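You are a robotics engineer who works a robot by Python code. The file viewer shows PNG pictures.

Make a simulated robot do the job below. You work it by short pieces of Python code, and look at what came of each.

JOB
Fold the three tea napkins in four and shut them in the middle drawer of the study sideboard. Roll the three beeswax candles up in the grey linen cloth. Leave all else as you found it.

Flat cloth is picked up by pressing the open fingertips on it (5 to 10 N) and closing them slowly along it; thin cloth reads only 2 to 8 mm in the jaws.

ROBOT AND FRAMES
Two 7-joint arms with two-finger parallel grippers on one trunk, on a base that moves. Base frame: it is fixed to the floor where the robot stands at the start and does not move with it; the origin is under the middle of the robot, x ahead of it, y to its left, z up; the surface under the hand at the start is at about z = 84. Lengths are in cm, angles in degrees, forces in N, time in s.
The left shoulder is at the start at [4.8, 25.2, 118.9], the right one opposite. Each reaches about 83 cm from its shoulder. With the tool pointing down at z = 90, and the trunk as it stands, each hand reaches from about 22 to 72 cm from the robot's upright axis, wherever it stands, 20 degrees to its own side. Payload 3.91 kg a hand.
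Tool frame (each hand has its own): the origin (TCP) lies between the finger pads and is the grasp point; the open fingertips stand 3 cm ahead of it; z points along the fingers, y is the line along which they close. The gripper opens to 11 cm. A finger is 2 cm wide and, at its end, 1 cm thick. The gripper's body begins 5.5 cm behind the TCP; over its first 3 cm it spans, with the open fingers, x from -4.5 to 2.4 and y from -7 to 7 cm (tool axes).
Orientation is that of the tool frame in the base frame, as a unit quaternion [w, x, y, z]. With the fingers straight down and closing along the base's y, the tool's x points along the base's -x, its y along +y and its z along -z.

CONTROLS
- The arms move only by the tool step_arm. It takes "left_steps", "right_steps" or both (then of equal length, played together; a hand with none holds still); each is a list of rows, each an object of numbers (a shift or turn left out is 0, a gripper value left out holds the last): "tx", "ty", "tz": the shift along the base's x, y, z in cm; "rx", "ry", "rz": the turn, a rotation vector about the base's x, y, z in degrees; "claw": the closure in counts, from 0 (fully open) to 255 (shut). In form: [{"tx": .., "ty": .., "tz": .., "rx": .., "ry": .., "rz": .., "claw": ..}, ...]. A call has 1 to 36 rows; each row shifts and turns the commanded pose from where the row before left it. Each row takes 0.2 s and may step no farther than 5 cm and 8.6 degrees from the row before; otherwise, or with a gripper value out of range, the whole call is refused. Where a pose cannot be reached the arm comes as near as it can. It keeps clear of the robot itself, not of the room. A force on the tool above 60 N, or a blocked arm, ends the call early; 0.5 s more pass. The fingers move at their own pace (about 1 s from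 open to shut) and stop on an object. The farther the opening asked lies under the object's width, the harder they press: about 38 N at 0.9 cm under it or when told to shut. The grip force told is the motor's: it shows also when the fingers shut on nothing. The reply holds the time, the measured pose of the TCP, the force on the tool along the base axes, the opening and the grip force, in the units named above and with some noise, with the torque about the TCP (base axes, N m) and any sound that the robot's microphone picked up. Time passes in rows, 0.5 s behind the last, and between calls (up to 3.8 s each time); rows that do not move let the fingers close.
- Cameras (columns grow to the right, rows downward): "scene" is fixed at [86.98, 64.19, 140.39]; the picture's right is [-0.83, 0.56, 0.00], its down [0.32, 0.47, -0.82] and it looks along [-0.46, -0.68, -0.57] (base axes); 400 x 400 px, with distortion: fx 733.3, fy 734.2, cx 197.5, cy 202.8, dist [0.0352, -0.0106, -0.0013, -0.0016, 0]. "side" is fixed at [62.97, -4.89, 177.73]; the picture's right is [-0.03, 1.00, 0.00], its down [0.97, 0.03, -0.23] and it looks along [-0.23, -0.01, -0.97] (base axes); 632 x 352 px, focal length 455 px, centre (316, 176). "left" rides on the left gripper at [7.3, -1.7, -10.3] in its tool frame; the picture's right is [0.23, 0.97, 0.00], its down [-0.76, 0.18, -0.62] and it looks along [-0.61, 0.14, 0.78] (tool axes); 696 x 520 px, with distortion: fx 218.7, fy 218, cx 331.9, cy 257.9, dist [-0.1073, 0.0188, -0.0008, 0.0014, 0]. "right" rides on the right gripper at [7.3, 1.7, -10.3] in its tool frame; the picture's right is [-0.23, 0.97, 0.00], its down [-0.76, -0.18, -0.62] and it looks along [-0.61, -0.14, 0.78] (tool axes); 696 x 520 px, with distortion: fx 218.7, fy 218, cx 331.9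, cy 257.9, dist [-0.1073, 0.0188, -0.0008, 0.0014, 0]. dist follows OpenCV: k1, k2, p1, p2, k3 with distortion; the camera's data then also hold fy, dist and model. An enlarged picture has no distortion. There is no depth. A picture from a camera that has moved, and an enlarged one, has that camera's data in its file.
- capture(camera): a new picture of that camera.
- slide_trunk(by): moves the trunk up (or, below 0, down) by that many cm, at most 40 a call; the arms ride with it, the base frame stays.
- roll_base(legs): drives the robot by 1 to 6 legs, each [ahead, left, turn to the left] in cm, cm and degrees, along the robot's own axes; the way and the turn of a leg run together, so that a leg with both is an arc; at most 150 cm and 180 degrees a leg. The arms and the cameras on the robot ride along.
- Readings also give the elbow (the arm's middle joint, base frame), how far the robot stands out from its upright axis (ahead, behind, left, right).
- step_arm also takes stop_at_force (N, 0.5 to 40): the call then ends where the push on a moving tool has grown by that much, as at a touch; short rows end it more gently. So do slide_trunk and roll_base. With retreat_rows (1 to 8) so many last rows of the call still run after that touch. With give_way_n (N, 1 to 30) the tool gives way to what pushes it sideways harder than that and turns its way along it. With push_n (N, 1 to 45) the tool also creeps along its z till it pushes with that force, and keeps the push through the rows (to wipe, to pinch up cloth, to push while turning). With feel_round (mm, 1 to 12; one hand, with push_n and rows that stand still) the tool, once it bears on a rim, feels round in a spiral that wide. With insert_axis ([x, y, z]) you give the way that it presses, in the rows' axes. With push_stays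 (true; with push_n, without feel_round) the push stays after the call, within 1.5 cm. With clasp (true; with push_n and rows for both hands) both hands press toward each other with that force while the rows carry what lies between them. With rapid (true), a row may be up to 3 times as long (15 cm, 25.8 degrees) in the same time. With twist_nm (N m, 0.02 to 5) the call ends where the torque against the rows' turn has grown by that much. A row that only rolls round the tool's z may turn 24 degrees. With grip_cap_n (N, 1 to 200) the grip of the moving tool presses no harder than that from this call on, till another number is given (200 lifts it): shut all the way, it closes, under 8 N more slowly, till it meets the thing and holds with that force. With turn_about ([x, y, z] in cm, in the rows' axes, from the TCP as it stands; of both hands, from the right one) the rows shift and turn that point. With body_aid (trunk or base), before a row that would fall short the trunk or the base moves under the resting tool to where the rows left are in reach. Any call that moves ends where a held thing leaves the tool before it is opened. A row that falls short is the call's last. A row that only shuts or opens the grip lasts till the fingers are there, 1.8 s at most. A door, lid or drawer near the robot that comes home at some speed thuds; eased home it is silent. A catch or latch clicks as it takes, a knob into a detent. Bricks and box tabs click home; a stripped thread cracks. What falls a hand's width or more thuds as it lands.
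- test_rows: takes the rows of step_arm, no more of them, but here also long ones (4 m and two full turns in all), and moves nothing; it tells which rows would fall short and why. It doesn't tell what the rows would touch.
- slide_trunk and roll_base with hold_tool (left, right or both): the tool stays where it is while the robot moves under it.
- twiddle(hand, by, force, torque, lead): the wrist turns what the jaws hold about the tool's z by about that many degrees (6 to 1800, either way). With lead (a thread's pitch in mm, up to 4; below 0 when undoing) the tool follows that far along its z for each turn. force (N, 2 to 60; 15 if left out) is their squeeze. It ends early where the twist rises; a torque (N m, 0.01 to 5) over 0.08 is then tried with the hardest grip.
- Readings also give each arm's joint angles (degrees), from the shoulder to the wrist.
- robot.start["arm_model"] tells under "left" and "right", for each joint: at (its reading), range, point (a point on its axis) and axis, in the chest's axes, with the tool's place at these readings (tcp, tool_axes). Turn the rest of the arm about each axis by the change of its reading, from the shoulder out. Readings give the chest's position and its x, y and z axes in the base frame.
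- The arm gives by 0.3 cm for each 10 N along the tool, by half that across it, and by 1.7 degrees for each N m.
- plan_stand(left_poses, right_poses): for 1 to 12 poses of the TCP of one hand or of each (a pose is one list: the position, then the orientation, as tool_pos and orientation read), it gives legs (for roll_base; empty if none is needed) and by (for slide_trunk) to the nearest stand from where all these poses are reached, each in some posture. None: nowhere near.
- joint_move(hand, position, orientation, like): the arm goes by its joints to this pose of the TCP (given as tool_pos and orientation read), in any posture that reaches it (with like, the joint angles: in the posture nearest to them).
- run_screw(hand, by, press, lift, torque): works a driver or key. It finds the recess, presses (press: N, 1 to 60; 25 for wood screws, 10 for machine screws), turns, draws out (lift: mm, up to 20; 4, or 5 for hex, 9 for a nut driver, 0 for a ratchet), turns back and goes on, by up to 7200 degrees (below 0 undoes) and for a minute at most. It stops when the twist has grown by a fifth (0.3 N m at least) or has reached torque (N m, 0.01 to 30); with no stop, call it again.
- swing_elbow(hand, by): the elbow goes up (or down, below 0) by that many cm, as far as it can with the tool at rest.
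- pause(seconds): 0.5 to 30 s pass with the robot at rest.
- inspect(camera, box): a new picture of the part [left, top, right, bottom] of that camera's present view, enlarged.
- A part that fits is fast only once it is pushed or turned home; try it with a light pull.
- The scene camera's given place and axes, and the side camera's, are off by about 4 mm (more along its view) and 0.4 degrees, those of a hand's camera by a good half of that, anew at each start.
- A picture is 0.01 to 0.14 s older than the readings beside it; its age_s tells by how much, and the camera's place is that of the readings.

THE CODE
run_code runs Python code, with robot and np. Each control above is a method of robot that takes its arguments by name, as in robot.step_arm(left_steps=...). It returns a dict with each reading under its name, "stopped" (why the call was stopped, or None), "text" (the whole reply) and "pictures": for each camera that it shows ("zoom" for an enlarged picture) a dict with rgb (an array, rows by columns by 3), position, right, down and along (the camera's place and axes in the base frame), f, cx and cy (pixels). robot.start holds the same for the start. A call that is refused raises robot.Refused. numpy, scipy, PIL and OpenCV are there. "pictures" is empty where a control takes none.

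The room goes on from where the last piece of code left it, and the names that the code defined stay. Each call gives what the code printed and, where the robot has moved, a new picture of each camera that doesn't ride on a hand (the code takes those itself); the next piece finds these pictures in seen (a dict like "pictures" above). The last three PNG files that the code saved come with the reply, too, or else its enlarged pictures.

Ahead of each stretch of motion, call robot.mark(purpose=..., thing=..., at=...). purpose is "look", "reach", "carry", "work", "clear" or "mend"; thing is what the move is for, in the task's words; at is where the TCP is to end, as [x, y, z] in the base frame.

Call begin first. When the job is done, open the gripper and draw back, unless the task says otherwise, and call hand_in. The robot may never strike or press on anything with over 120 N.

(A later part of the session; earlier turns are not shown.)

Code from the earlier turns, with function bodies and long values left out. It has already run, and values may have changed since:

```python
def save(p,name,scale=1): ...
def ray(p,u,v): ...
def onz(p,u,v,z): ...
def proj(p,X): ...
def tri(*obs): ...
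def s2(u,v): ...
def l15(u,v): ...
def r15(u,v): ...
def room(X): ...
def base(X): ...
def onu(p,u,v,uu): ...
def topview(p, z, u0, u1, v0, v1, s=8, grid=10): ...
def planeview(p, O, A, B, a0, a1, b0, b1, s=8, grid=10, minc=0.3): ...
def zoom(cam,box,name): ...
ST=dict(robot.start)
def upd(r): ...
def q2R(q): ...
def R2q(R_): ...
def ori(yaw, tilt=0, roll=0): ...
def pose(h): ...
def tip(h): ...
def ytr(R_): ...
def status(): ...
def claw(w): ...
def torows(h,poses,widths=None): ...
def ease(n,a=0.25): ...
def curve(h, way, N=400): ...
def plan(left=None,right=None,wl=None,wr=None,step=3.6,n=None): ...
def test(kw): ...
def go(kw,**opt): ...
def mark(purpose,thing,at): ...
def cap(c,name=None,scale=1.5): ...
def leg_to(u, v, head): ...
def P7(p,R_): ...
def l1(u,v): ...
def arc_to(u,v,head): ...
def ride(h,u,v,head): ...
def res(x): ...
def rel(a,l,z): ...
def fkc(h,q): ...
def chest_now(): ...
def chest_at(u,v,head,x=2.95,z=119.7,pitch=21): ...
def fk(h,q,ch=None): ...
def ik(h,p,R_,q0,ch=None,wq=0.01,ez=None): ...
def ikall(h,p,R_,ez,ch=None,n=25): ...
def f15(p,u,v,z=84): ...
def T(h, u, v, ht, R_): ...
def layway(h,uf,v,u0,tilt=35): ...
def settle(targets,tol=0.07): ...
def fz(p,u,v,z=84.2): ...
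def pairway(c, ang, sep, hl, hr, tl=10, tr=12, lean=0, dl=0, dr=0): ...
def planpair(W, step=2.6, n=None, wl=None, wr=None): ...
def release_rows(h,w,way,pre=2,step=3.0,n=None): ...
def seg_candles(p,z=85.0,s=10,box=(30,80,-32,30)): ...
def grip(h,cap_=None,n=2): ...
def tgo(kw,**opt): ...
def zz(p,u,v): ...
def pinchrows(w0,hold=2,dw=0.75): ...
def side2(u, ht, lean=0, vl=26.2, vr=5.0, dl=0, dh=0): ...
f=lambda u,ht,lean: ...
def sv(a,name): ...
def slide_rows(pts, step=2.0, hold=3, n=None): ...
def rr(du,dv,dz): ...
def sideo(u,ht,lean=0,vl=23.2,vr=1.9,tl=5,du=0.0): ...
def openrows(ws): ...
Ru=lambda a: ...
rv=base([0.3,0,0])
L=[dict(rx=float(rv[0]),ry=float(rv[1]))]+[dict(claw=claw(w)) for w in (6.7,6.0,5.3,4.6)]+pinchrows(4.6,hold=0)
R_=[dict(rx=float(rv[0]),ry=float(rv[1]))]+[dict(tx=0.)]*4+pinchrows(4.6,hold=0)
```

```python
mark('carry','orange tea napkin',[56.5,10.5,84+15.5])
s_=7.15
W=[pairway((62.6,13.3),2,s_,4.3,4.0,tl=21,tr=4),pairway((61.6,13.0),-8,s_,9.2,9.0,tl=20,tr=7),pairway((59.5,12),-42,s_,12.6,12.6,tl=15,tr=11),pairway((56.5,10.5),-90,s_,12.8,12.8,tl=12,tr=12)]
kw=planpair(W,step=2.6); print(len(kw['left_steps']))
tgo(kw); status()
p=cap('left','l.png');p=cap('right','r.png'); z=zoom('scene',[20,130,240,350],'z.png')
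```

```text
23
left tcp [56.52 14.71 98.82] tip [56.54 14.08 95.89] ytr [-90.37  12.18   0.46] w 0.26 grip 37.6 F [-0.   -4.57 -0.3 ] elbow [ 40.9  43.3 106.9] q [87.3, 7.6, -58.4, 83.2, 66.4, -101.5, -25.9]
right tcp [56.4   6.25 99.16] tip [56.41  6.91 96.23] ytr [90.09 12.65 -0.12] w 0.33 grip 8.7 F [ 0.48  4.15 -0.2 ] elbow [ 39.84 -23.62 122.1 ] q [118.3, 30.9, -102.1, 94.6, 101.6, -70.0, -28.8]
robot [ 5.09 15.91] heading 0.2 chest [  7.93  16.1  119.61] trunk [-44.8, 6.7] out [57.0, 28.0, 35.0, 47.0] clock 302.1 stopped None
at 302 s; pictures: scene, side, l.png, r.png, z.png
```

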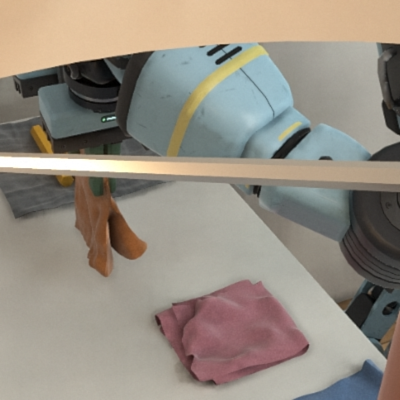

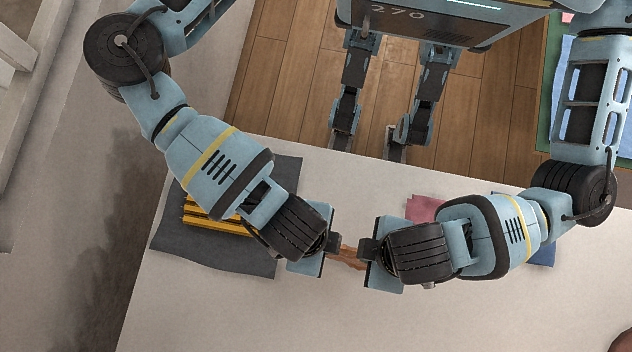

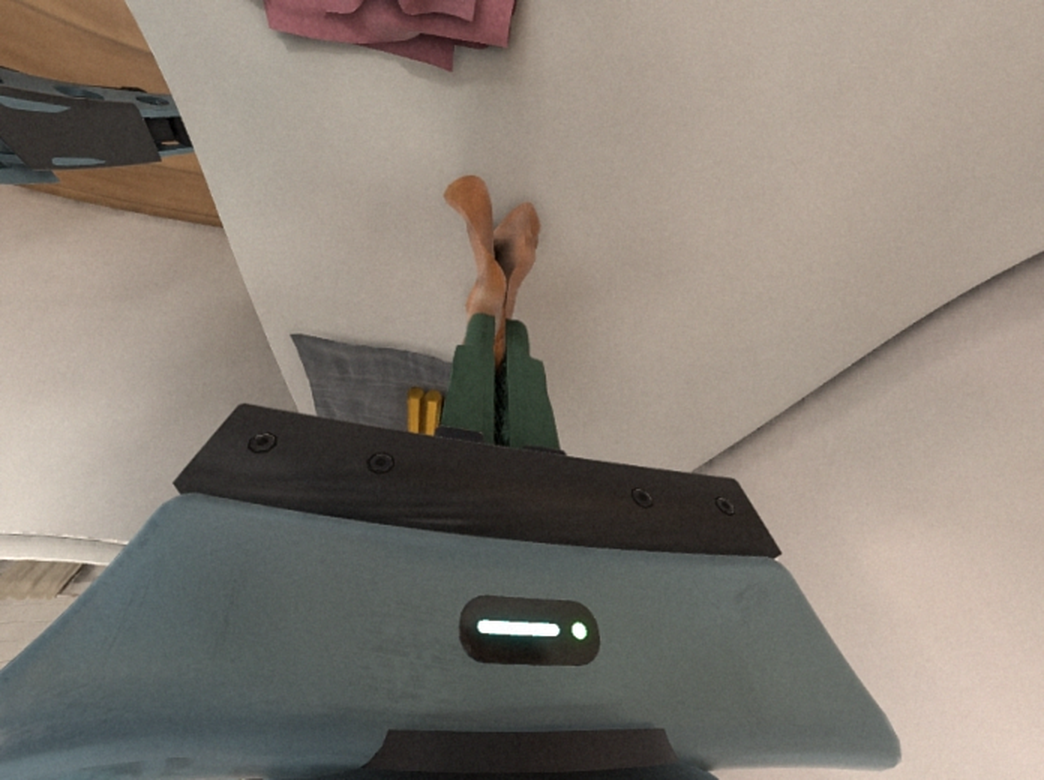

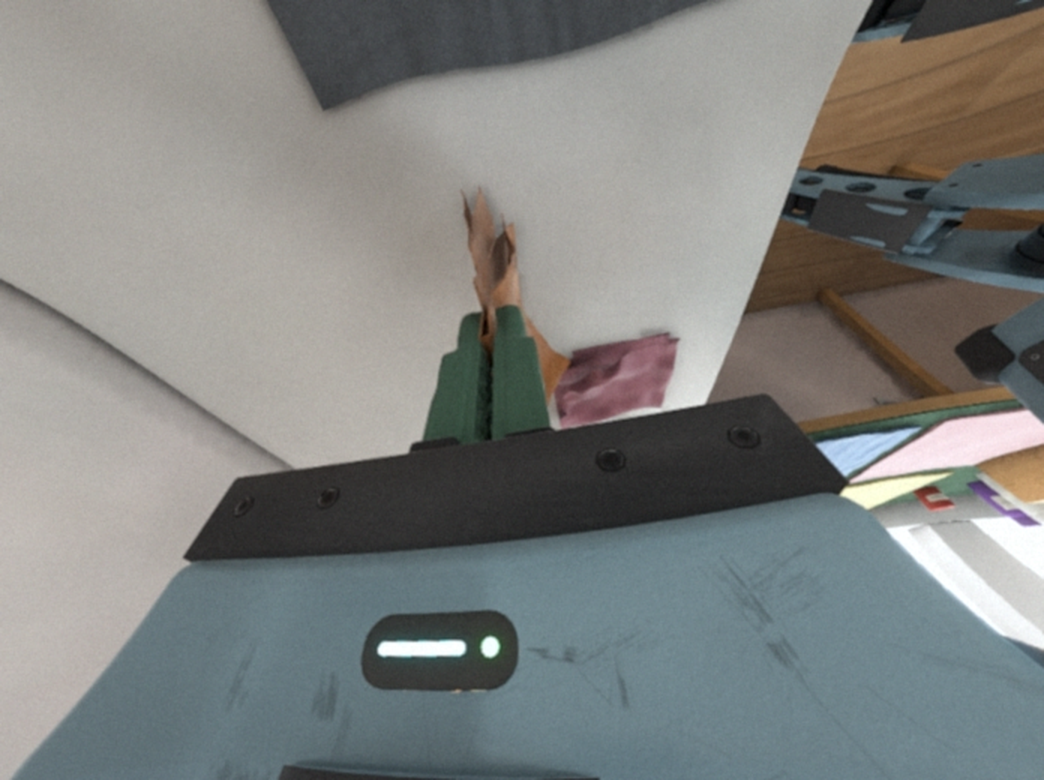

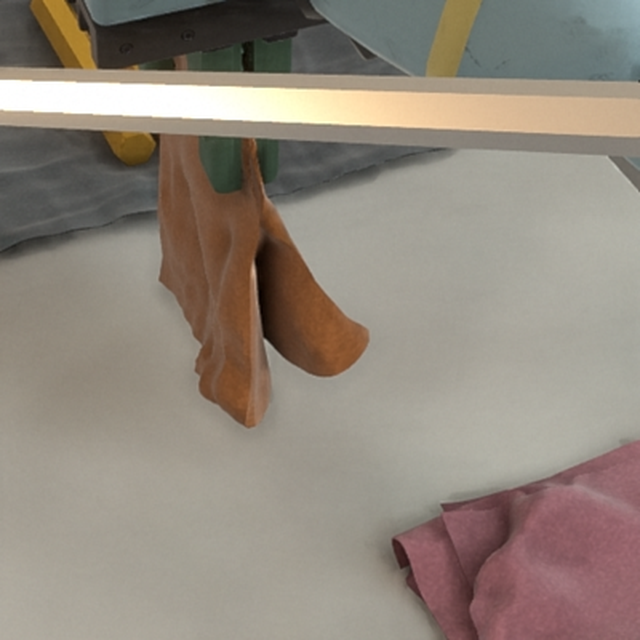

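```python
mark('work','orange tea napkin',[42.3,10.5,84+3.8])
c=10.5; s_=6.8
W=[pairway((56.2,c),-90,s_,10.6,10.5,tl=12,tr=12,lean=2),pairway((53.2,c),-90,s_,8.8,8.8,tl=12,tr=12,lean=9),pairway((50.0,c),-90,s_,6.7,6.7,tl=12,tr=12,lean=19),pairway((47.0,c),-90,s_,4.2,4.2,tl=12,tr=12,lean=30),pairway((44.3,c),-90,s_,1.5,1.5,tl=12,tr=12,lean=42)]
kw=planpair(W,step=2.0); print(len(kw['left_steps']))
tgo(kw); status()
p=cap('left','l.png');p=cap('right','r.png'); z=zoom('scene',[60,150,280,370],'z.png')
```

```text
13
left tcp [42.16 14.46 87.4 ] tip [44.17 14.01 85.22] ytr [-89.71  11.97  41.96] w 0.26 grip 38.3 F [-0.27 -0.76  0.  ] elbow [34.01 47.55 96.8 ] q [68.8, 15.8, -89.8, 123.3, 5.1, -98.7, 9.5]
right tcp [42.37  6.58 87.79] tip [44.37  7.02 85.6 ] ytr [ 89.84  11.47 -41.74] w 0.33 grip 9.3 F [0.24 0.35 0.2 ] elbow [ 39.31 -23.51 112.5 ] q [101.7, 30.2, -121.7, 136.7, 14.6, -85.0, 37.5]
robot [ 5.09 15.91] heading 0.2 chest [  7.92  16.11 119.63] trunk [-44.8, 6.7] out [42.0, 28.0, 38.0, 47.0] clock 305.5 stopped None
at 305 s; pictures: scene, side, l.png, r.png, z.png
```

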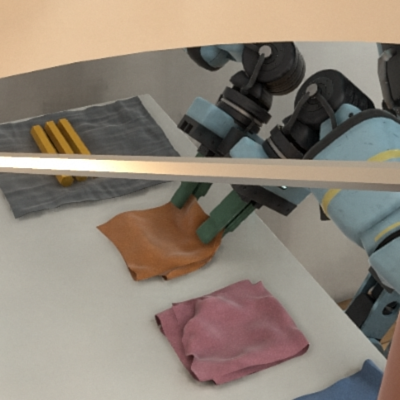

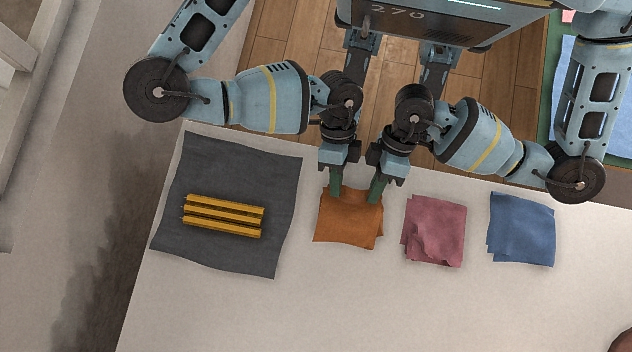

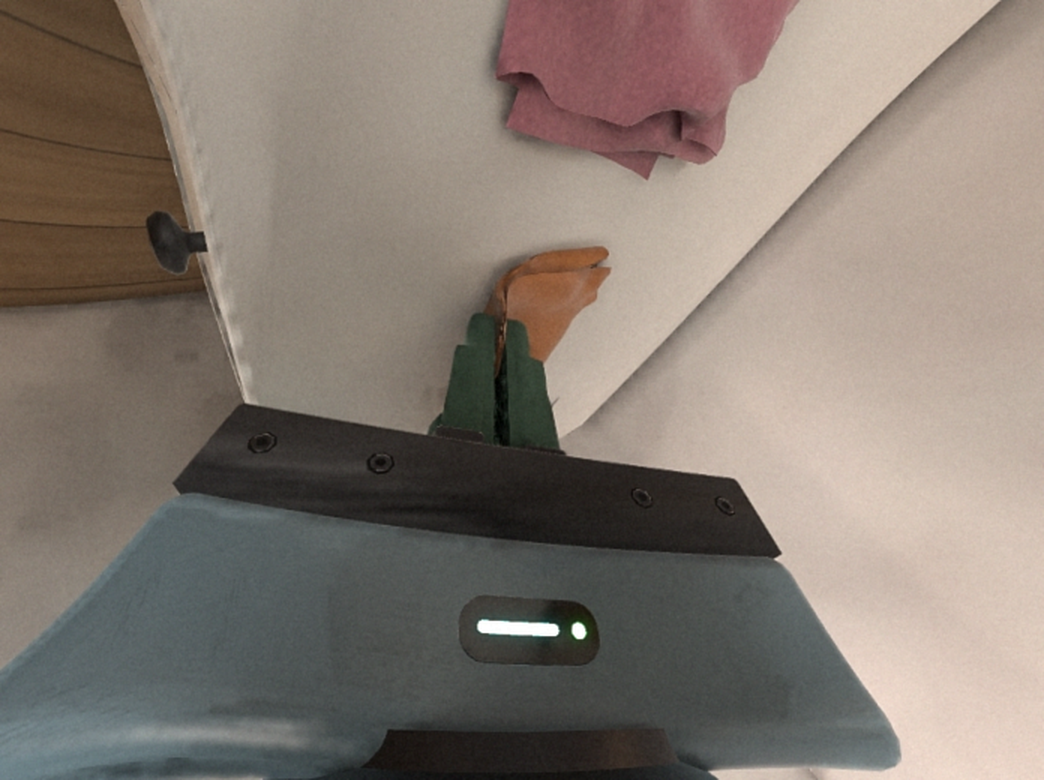

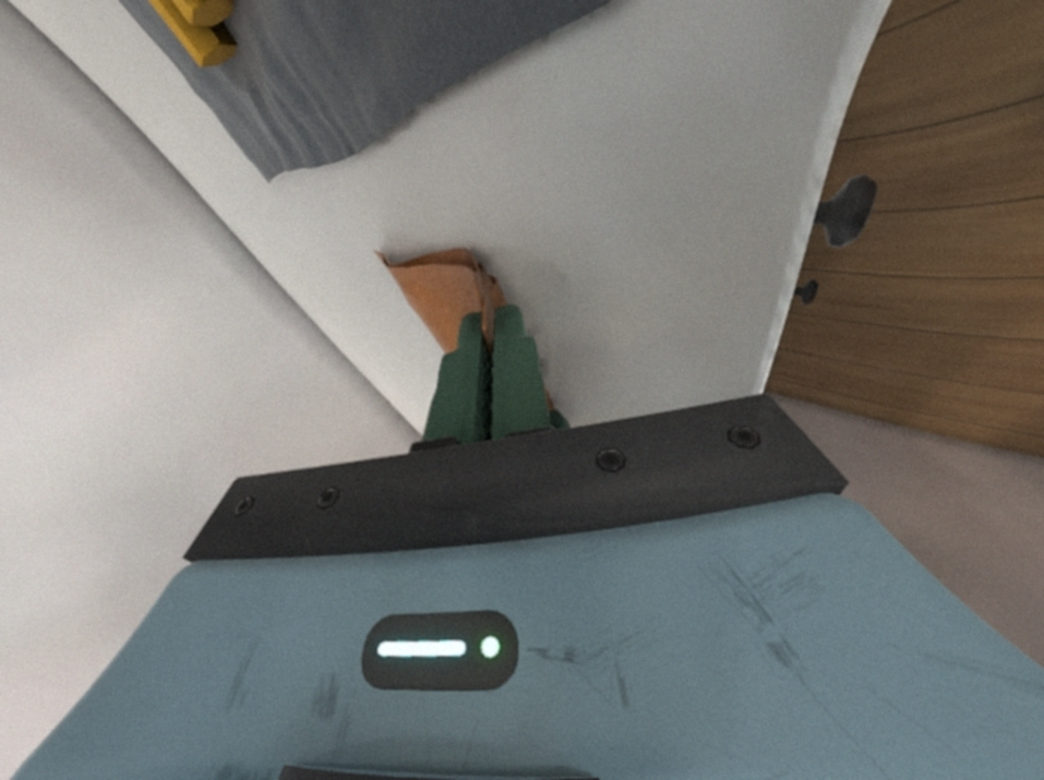

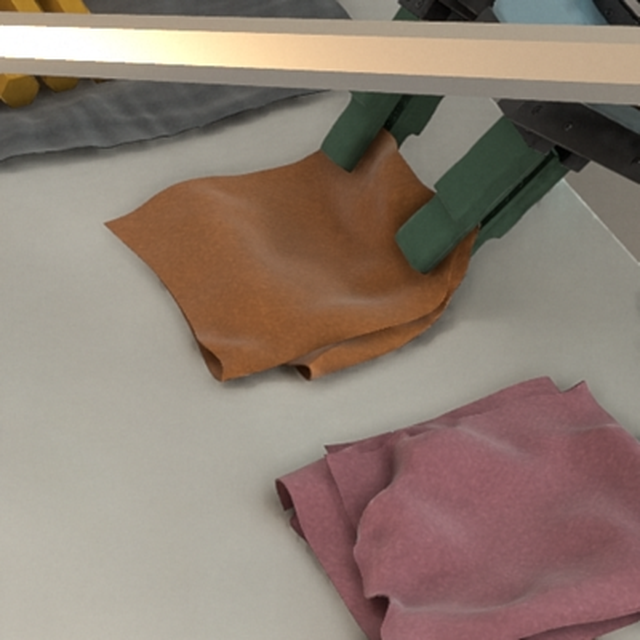

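```python
z1=zoom('side',[300,175,400,265],'z1.png'); z2=zoom('left',[290,130,430,270],'z2.png'); z3=zoom('right',[235,140,365,270],'z3.png')
```

```text
at 305 s; pictures: z1.png, z2.png, z3.png
```

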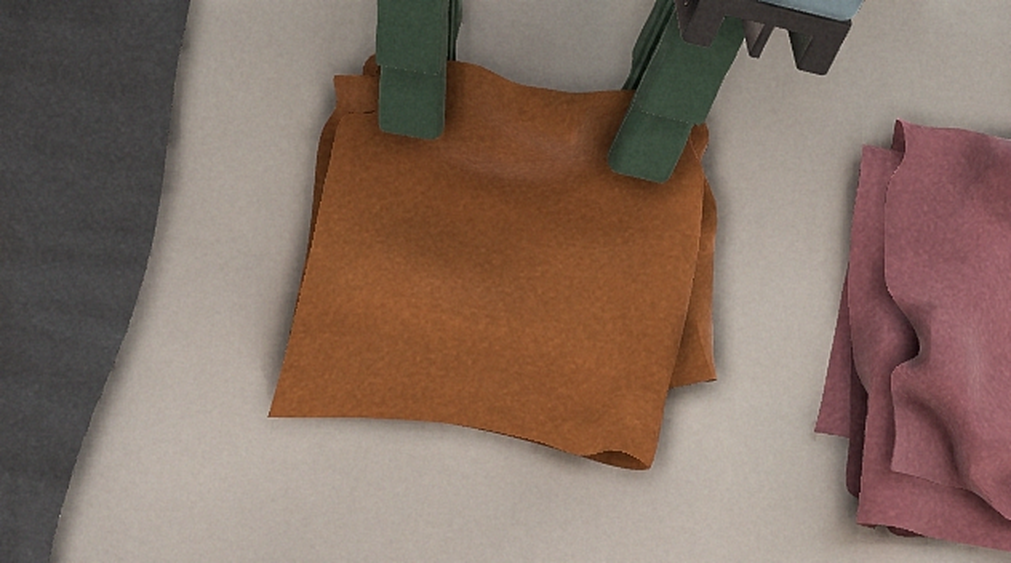

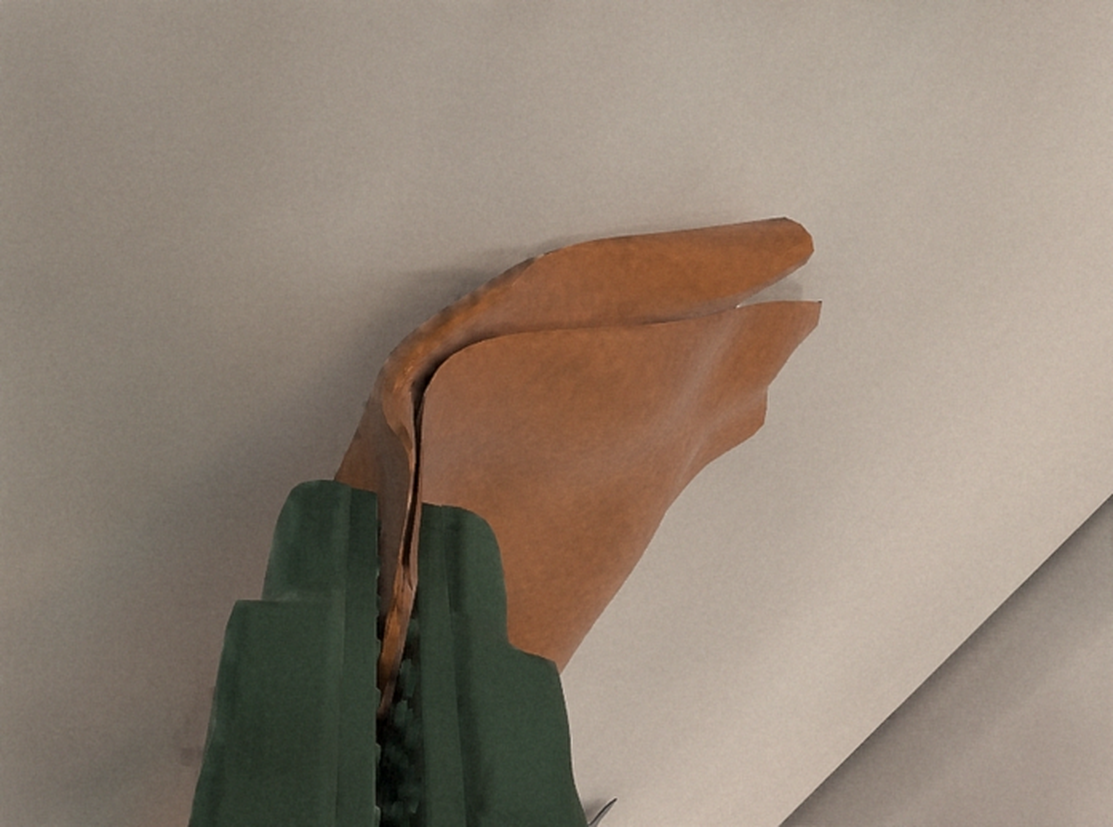

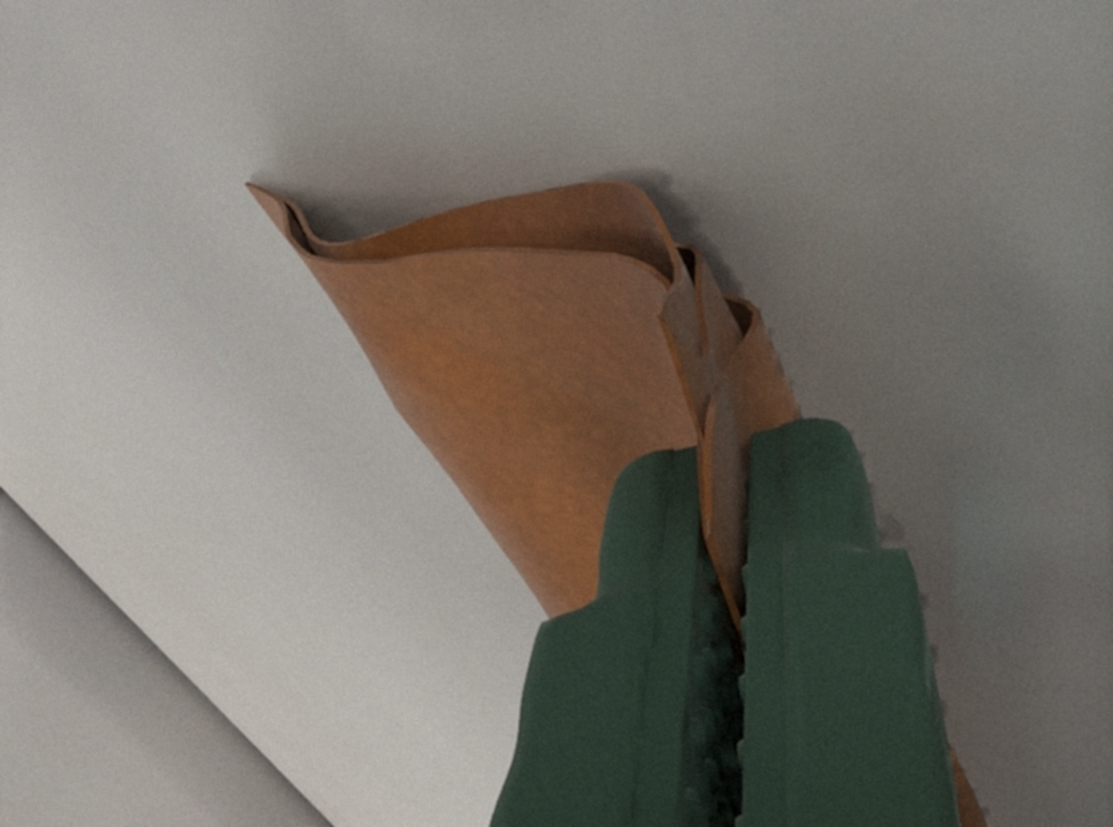

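```python
ps=cap('side'); save(ps,'s.png',2.0)
z1=zoom('side',[0,0,320,200],'z1.png')
r=robot.test_rows(left_steps=[dict(tz=1.0)]); print({k:v for k,v in r.items() if k!='pictures'})
```

```text
{'stopped': None, 'text': 'every row is in reach', 'every row is in reach': ''}
at 305 s; pictures: scene, side, s.png, z1.png
```

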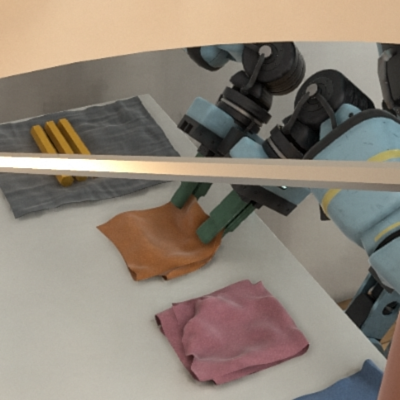

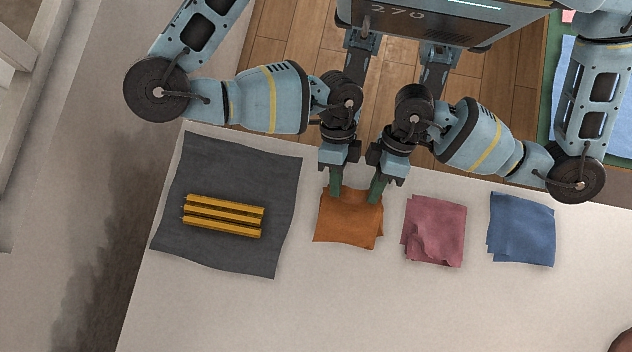

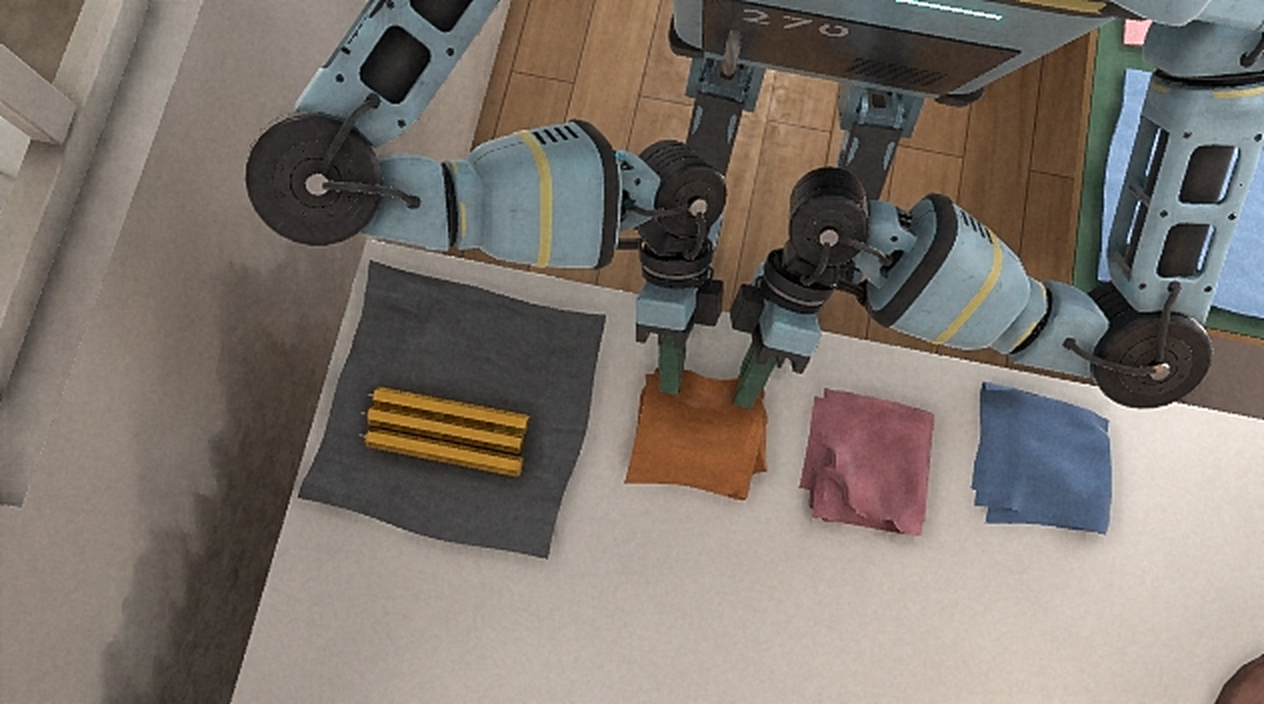

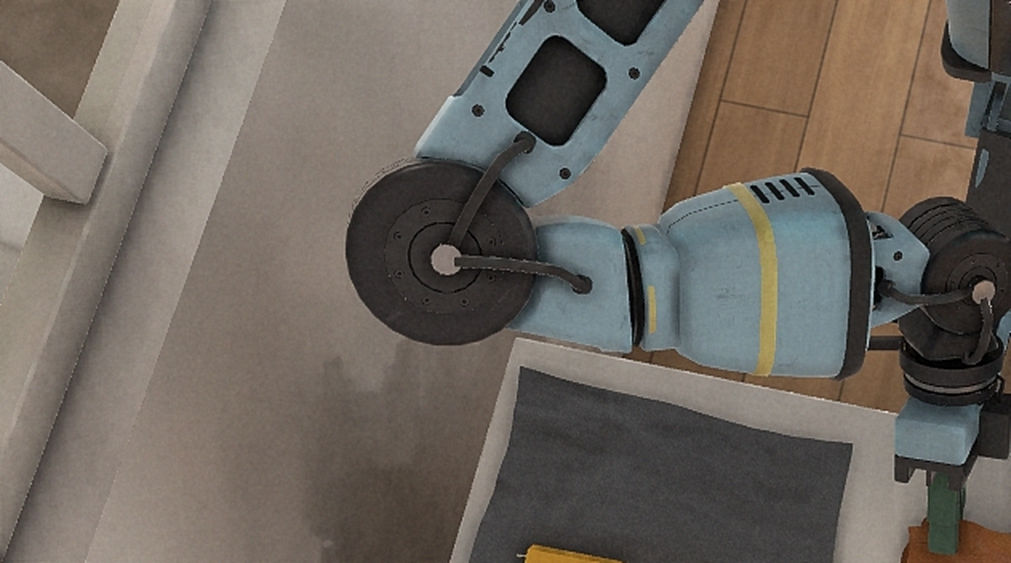

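```python
for (x,y) in ((719,0),(690,110),(662,210)):
    print('floor/wall',fz(z1,x,y,0))
for (x,y) in ((283,0),(190,240),(90,555)):
    print('sill',[fz(z1,x,y,zz_).round(1) for zz_ in (100,108,115)])
# knees
for (x,y) in ((726,85),(878,110)):
    print('knee',[room(onz(ps,x/2,y/2,zz_)).round(1) for zz_ in (40,44,48)])
for (x,y) in ((690,85),(762,88),(842,105),(920,112)):
    print('knee edge',room(onz(ps,x/2,y/2,44)).round(1))
# desk edge
for (x,y) in ((1090,40),(1075,270),(1230,337)):
    print('desk',[room(onz(ps,x/2,y/2,zz_)).round(1) for zz_ in (82,85)])
print(ST['chest axes'])
```

```text
floor/wall [-50.52 -44.63   0.  ]
floor/wall [-31.09 -44.57   0.  ]
floor/wall [-14.09 -44.76   0.  ]
sill [array([ 19.3, -45.3, 100. ]), array([ 23.8, -40. , 108. ]), array([ 27.7, -35.4, 115. ])]
sill [array([ 37.5, -45.8, 100. ]), array([ 40.1, -40.5, 108. ]), array([ 42.4, -35.8, 115. ])]
sill [array([ 58.7, -45.1, 100. ]), array([ 59.1, -39.8, 108. ]), array([ 59.5, -35.2, 115. ])]
knee [array([-16.6,   5.8,  40. ]), array([-14.3,   5.8,  44. ]), array([-12. ,   5.8,  48. ])]
knee [array([-17.2,  31.3,  40. ]), array([-14.9,  30.6,  44. ]), array([-12.6,  29.8,  48. ])]
knee edge [-13.1   0.1  44. ]
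knee edge [-15.   11.6  44. ]
knee edge [-14.6  24.8  44. ]
knee edge [-15.9  37.2  44. ]
desk [array([-6.8, 46.8, 82. ]), array([-4.6, 45.5, 85. ])]
desk [array([22. , 47.7, 82. ]), array([23.3, 46.4, 85. ])]
desk [array([26.2, 64.9, 82. ]), array([27.4, 63. , 85. ])]
[[0.9196, -0.1601, -0.3589], [0.1715, 0.9852, 0.0], [0.3536, -0.0615, 0.9334]]
at 305 s; pictures: none, as the robot has not moved
```

```python
mark('clear','orange tea napkin',[42,28,95])
Wl=[T('left',41.4,14.5,4.6,ori(-90,12,38)),T('left',40.8,18.5,8,ori(-72,8,21)),T('left',42,28,8.5,ori(-25,2,2))]
Wr=[T('right',41.9,6.7,4.6,ori(90,11,-34)),T('right',44.5,5.3,10.5,ori(90,8,-20)),T('right',65.5,8,20,ori(88,0,-4))]
kw=planpair(list(zip(Wl,Wr)),step=3.4); print(len(kw['left_steps']))
kw={k:[dict(claw=claw(1.9),tz=0.15),dict(claw=claw(1.9),tz=0.15)]+v for k,v in kw.items()}
tgo(kw); status()
z1=zoom('side',[300,175,480,280],'z1.png')
```

```text
15
left tcp [41.89 27.92 95.49] tip [42.03 27.98 92.49] ytr [-25.16   1.99   2.07] w 1.89 grip 0.1 F [ 0.28 -0.46 -0.3 ] elbow [ 37.37  58.   110.49] q [93.0, 34.8, -79.4, 126.0, 75.2, -99.6, 63.2]
right tcp [ 65.28   7.99 107.33] tip [ 65.5    8.01 104.34] ytr [88.04  0.44 -4.19] w 1.92 grip 0.0 F [ 0.21 -0.06 -0.1 ] elbow [ 42.18 -13.96 125.89] q [124.0, 13.7, -99.7, 65.3, 101.0, -86.6, -37.3]
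robot [ 5.09 15.91] heading 0.2 chest [  7.91  16.08 119.65] trunk [-44.8, 6.7] out [66.0, 28.0, 49.0, 38.0] clock 309.3 stopped None
at 309 s; pictures: scene, side, z1.png
```

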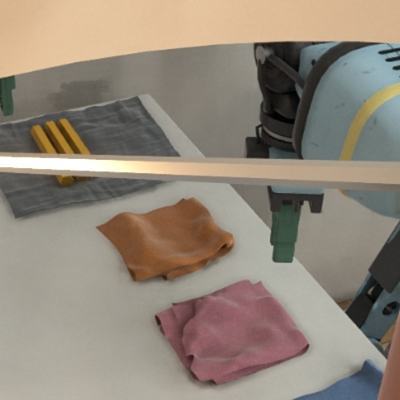

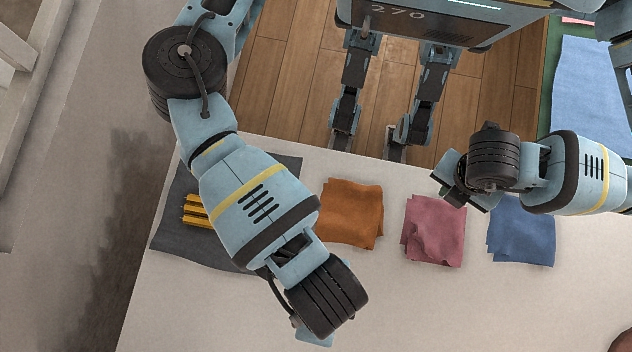

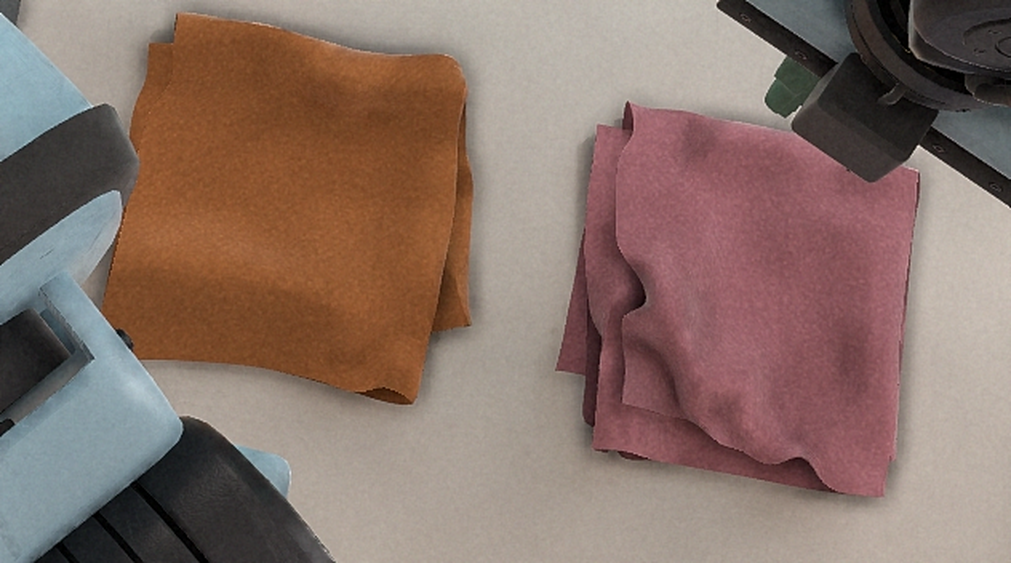

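```python
leg=arc_to(-6,-10,12); print(leg, ride('left',-6,-10,12), ride('right',-6,-10,12))
mark('reach','middle drawer of the sideboard',[35.4,32.4,42.6])
r=upd(robot.roll_base(legs=[leg])); print(r['text'][:300]); status()
p=cap('left','l.png'); z1=zoom('side',[200,0,560,200],'z1.png')
```

```text
[-13.817519716510258, -24.624516157470726, 11.760000000000002] [27.58  9.26 95.49] [ 54.53  -5.49 107.33]
clock: 312.1
left_tool_pos: [29.02, 4.76, 95.46]
left_orientation: [0.021, 0.2, 0.98, 0.014]
left_wrist_force: [0.3, -0.2, -0.4]
left_wrist_torque: [0.03, 0.03, -0.01]
left_width: 1.89
left_grasp_force: 0.0
left_joint angles: [93.0, 34.8, -79.4, 126.0, 75.3, -99.6, 63.2]
left_elbow: [23.49, 34.61, 1
left tcp [27.75  9.75 95.46] tip [27.87  9.83 92.46] ytr [-13.07   2.04   2.05] w 1.89 grip 0.0 F [ 0.33 -0.14 -0.4 ] elbow [ 17.1   38.18 110.51] q [93.0, 34.8, -79.4, 126.0, 75.3, -99.6, 63.2]
right tcp [ 54.78  -4.9  107.28] tip [ 55.    -4.85 104.29] ytr [100.13   0.24  -4.3 ] w 1.92 grip 0.1 F [ 0.39  0.07 -0.1 ] elbow [ 36.7  -31.29 125.89] q [124.0, 13.8, -99.7, 65.6, 100.9, -86.5, -37.1]
robot [-6.05 -9.59] heading 12.1 chest [ -2.99  -8.9  119.66] trunk [-44.7, 6.7] out [66.0, 28.0, 49.0, 38.0] clock 312.1 stopped None
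at 312 s; pictures: scene, side, l.png, z1.png
```

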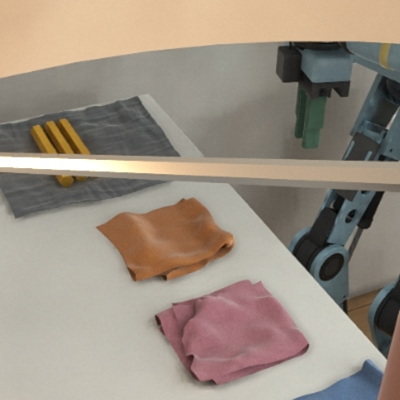

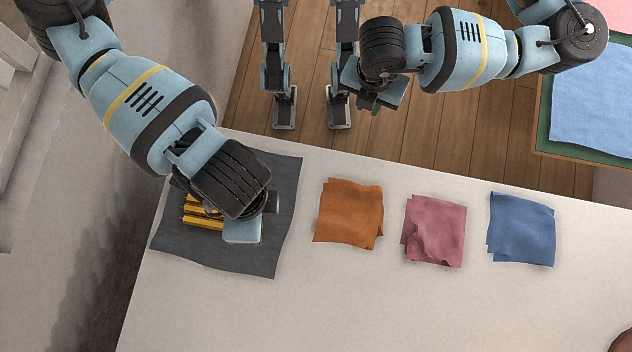

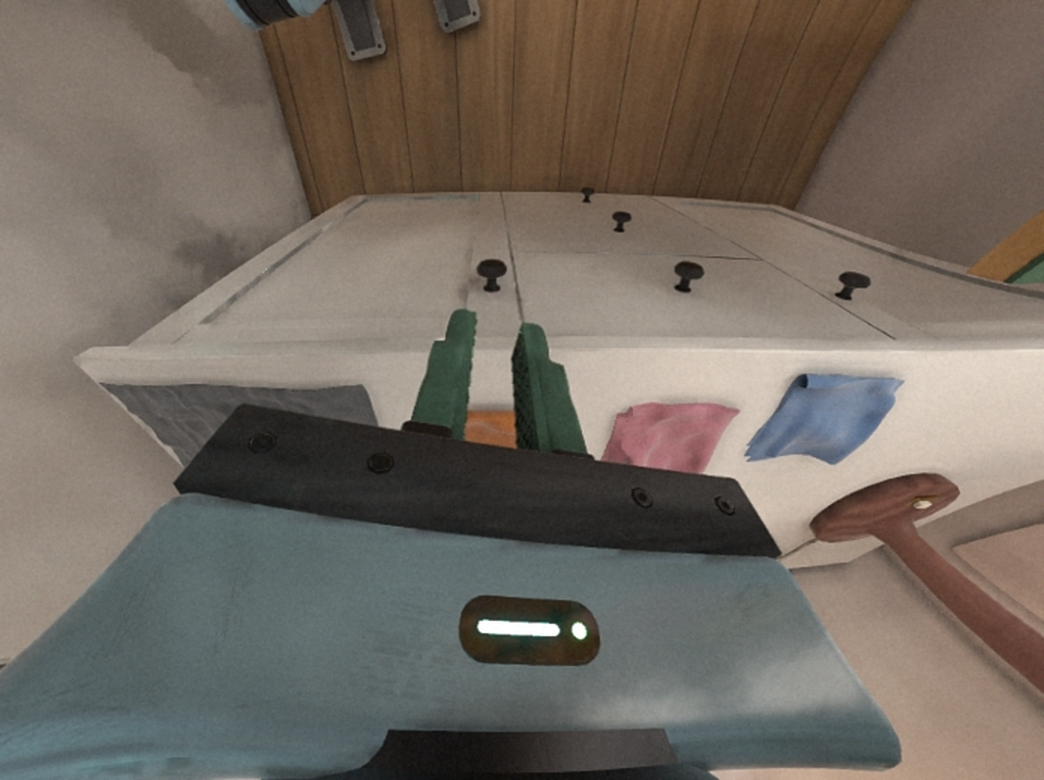

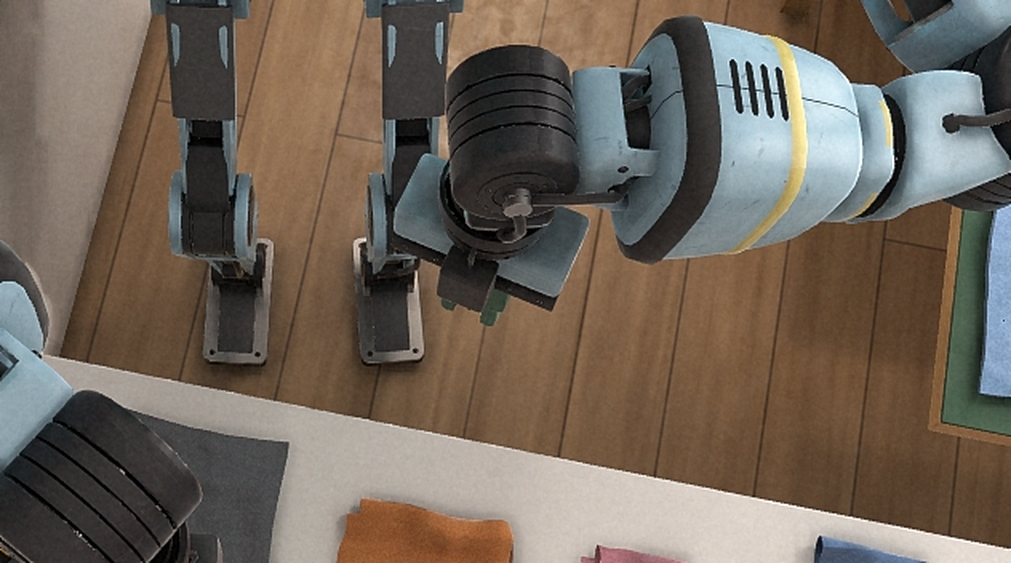

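```python
def PT(tp,R_): return (np.array(tp,float)-R_.apply([0,0,3.]),R_)
Rk=Ru(30)*ori(0,40); dk=Rk.apply([0,0,1]); print(dk)
mark('reach','middle drawer of the sideboard',np.array([33.4,32.4,42.6])-1.5*dk)
way=[PT((25,12,80),Ru(5)*ori(-6,12)),PT((25.5,20,66),Ru(16)*ori(0,28)),PT((28.5,29.5,56.5),Rk)]
kw=plan(left=way,wl=6.0,step=4.0); print(len(kw['left_steps']))
tgo(kw); status()
pl=cap('left','l.png')
```

```text
[ 0.64  0.38 -0.66]
14
left tcp [26.5  28.27 58.48] tip [28.43 29.42 56.49] ytr [-22.94  33.71  37.12] w 5.96 grip 0.2 F [-0.29 -0.66  0.9 ] elbow [ 5.13 37.07 95.78] q [57.4, 37.7, -109.8, 81.4, -19.6, -63.7, 90.9]
right tcp [ 54.74  -4.98 107.31] tip [ 54.96  -4.93 104.32] ytr [100.05   0.24  -4.29] w 1.92 grip 0.3 F [0.16 0.23 0.1 ] elbow [ 36.73 -31.39 125.9 ] q [124.0, 13.8, -99.7, 65.5, 100.9, -86.5, -37.1]
robot [-6.06 -9.62] heading 12.1 chest [ -3.06  -8.97 119.68] trunk [-44.7, 6.7] out [66.0, 28.0, 51.0, 38.0] clock 315.4 stopped None
at 315 s; pictures: scene, side, l.png
```

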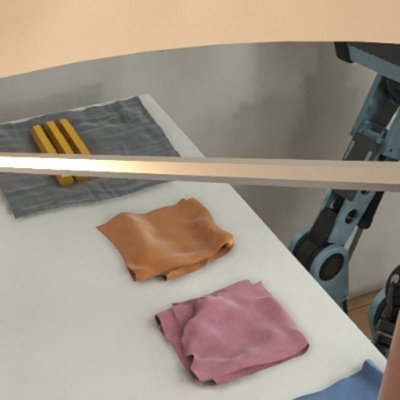

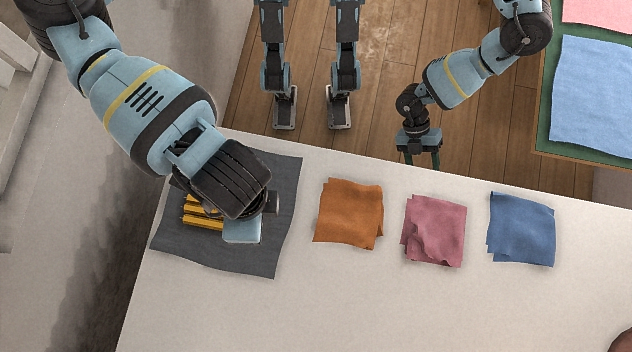

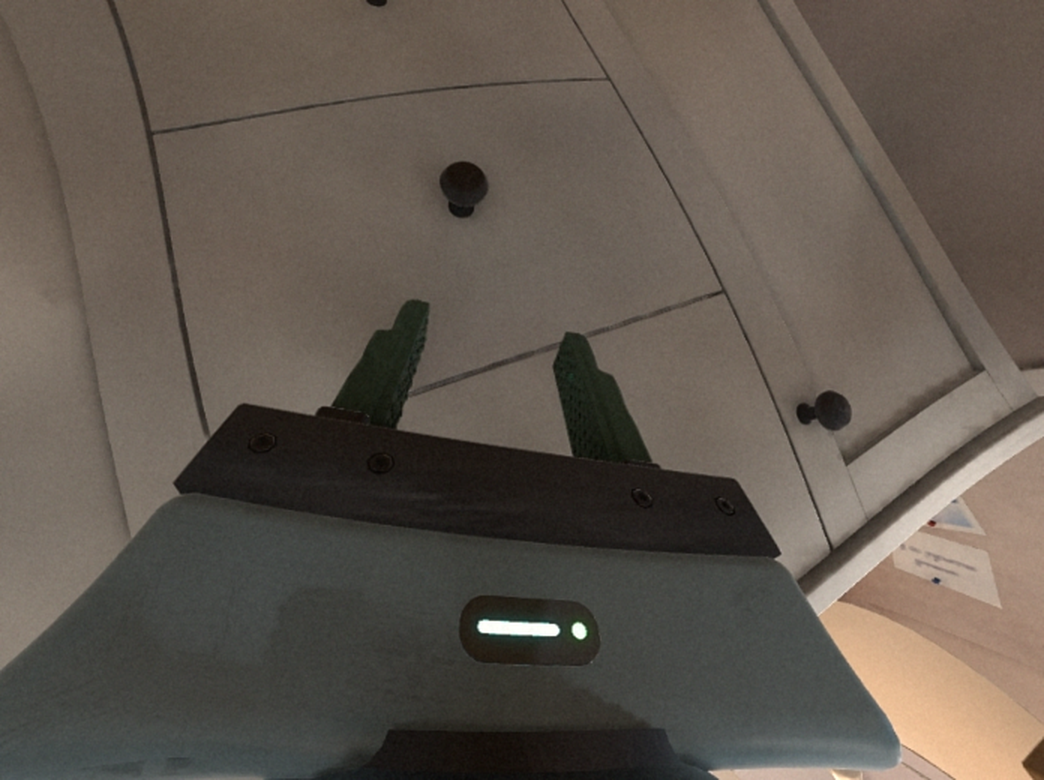

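```python
z1=zoom('left',[279,92,339,152],'z1.png')
def onu(p,x,y,uu):
    o,d=ray(p,x,y); o=room(o); d=room(d); return o+d*(uu-o[0])/d[0]
for (x,y) in ((152,133),(608,79),(722,292),(410,396)): print('gap',onu(pl,x/1.5-0.17,y/1.5-0.17,36.5))
print('head',[onu(pl,464/1.5-.17,184/1.5-.17,uu) for uu in (33,33.5,34)],'foot',onu(pl,461/1.5-.17,208/1.5-.17,36.4))
ps=cap('side'); print('elbow rim',room(onz(ps,552,28,96)))
Rk=Ru(40)*ori(0,40); dk=Rk.apply([0,0,1])
KN=np.array([33.4,32.4,42.6])
kw=plan(left=[PT(KN-5*dk+[0,0,8],Rk)],wl=6.0,n=4)
tgo(kw); print(room(ST['left_elbow']))
r=upd(robot.slide_trunk(by=-8)); status()
pl2=cap('left','l.png')
```

```text
gap [36.5  11.83 29.67]
gap [36.5  53.58 31.02]
gap [36.5  53.09 56.62]
gap [36.5  24.56 56.42]
head [array([33.  , 32.57, 44.27]), array([33.5 , 32.77, 43.84]), array([34.  , 32.96, 43.41])] foot [36.4  32.87 43.51]
elbow rim [ 4.92 42.35 96.  ]
[ 6.37 32.2  92.79]
left tcp [28.33 28.47 47.41] tip [30.25 29.96 45.64] ytr [-28.04  29.47  47.48] w 5.96 grip 0.0 F [-0.93 -0.47  1.4 ] elbow [-4.09 29.44 79.42] q [31.8, 26.2, -53.1, 70.7, -47.5, -52.9, 60.3]
right tcp [54.74 -5.01 99.43] tip [54.97 -4.97 96.44] ytr [100.04   0.08  -4.45] w 1.92 grip 0.0 F [0.28 0.15 0.2 ] elbow [ 39.43 -30.48 107.2 ] q [111.7, 12.8, -61.4, 72.9, 69.8, -110.4, -34.5]
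robot [-6.06 -9.62] heading 12.1 chest [ -0.79  -8.52 111.26] trunk [-36.7, 14.7] out [66.0, 30.0, 46.0, 38.0] clock 318.1 stopped None
at 318 s; pictures: scene, side, z1.png, l.png
```

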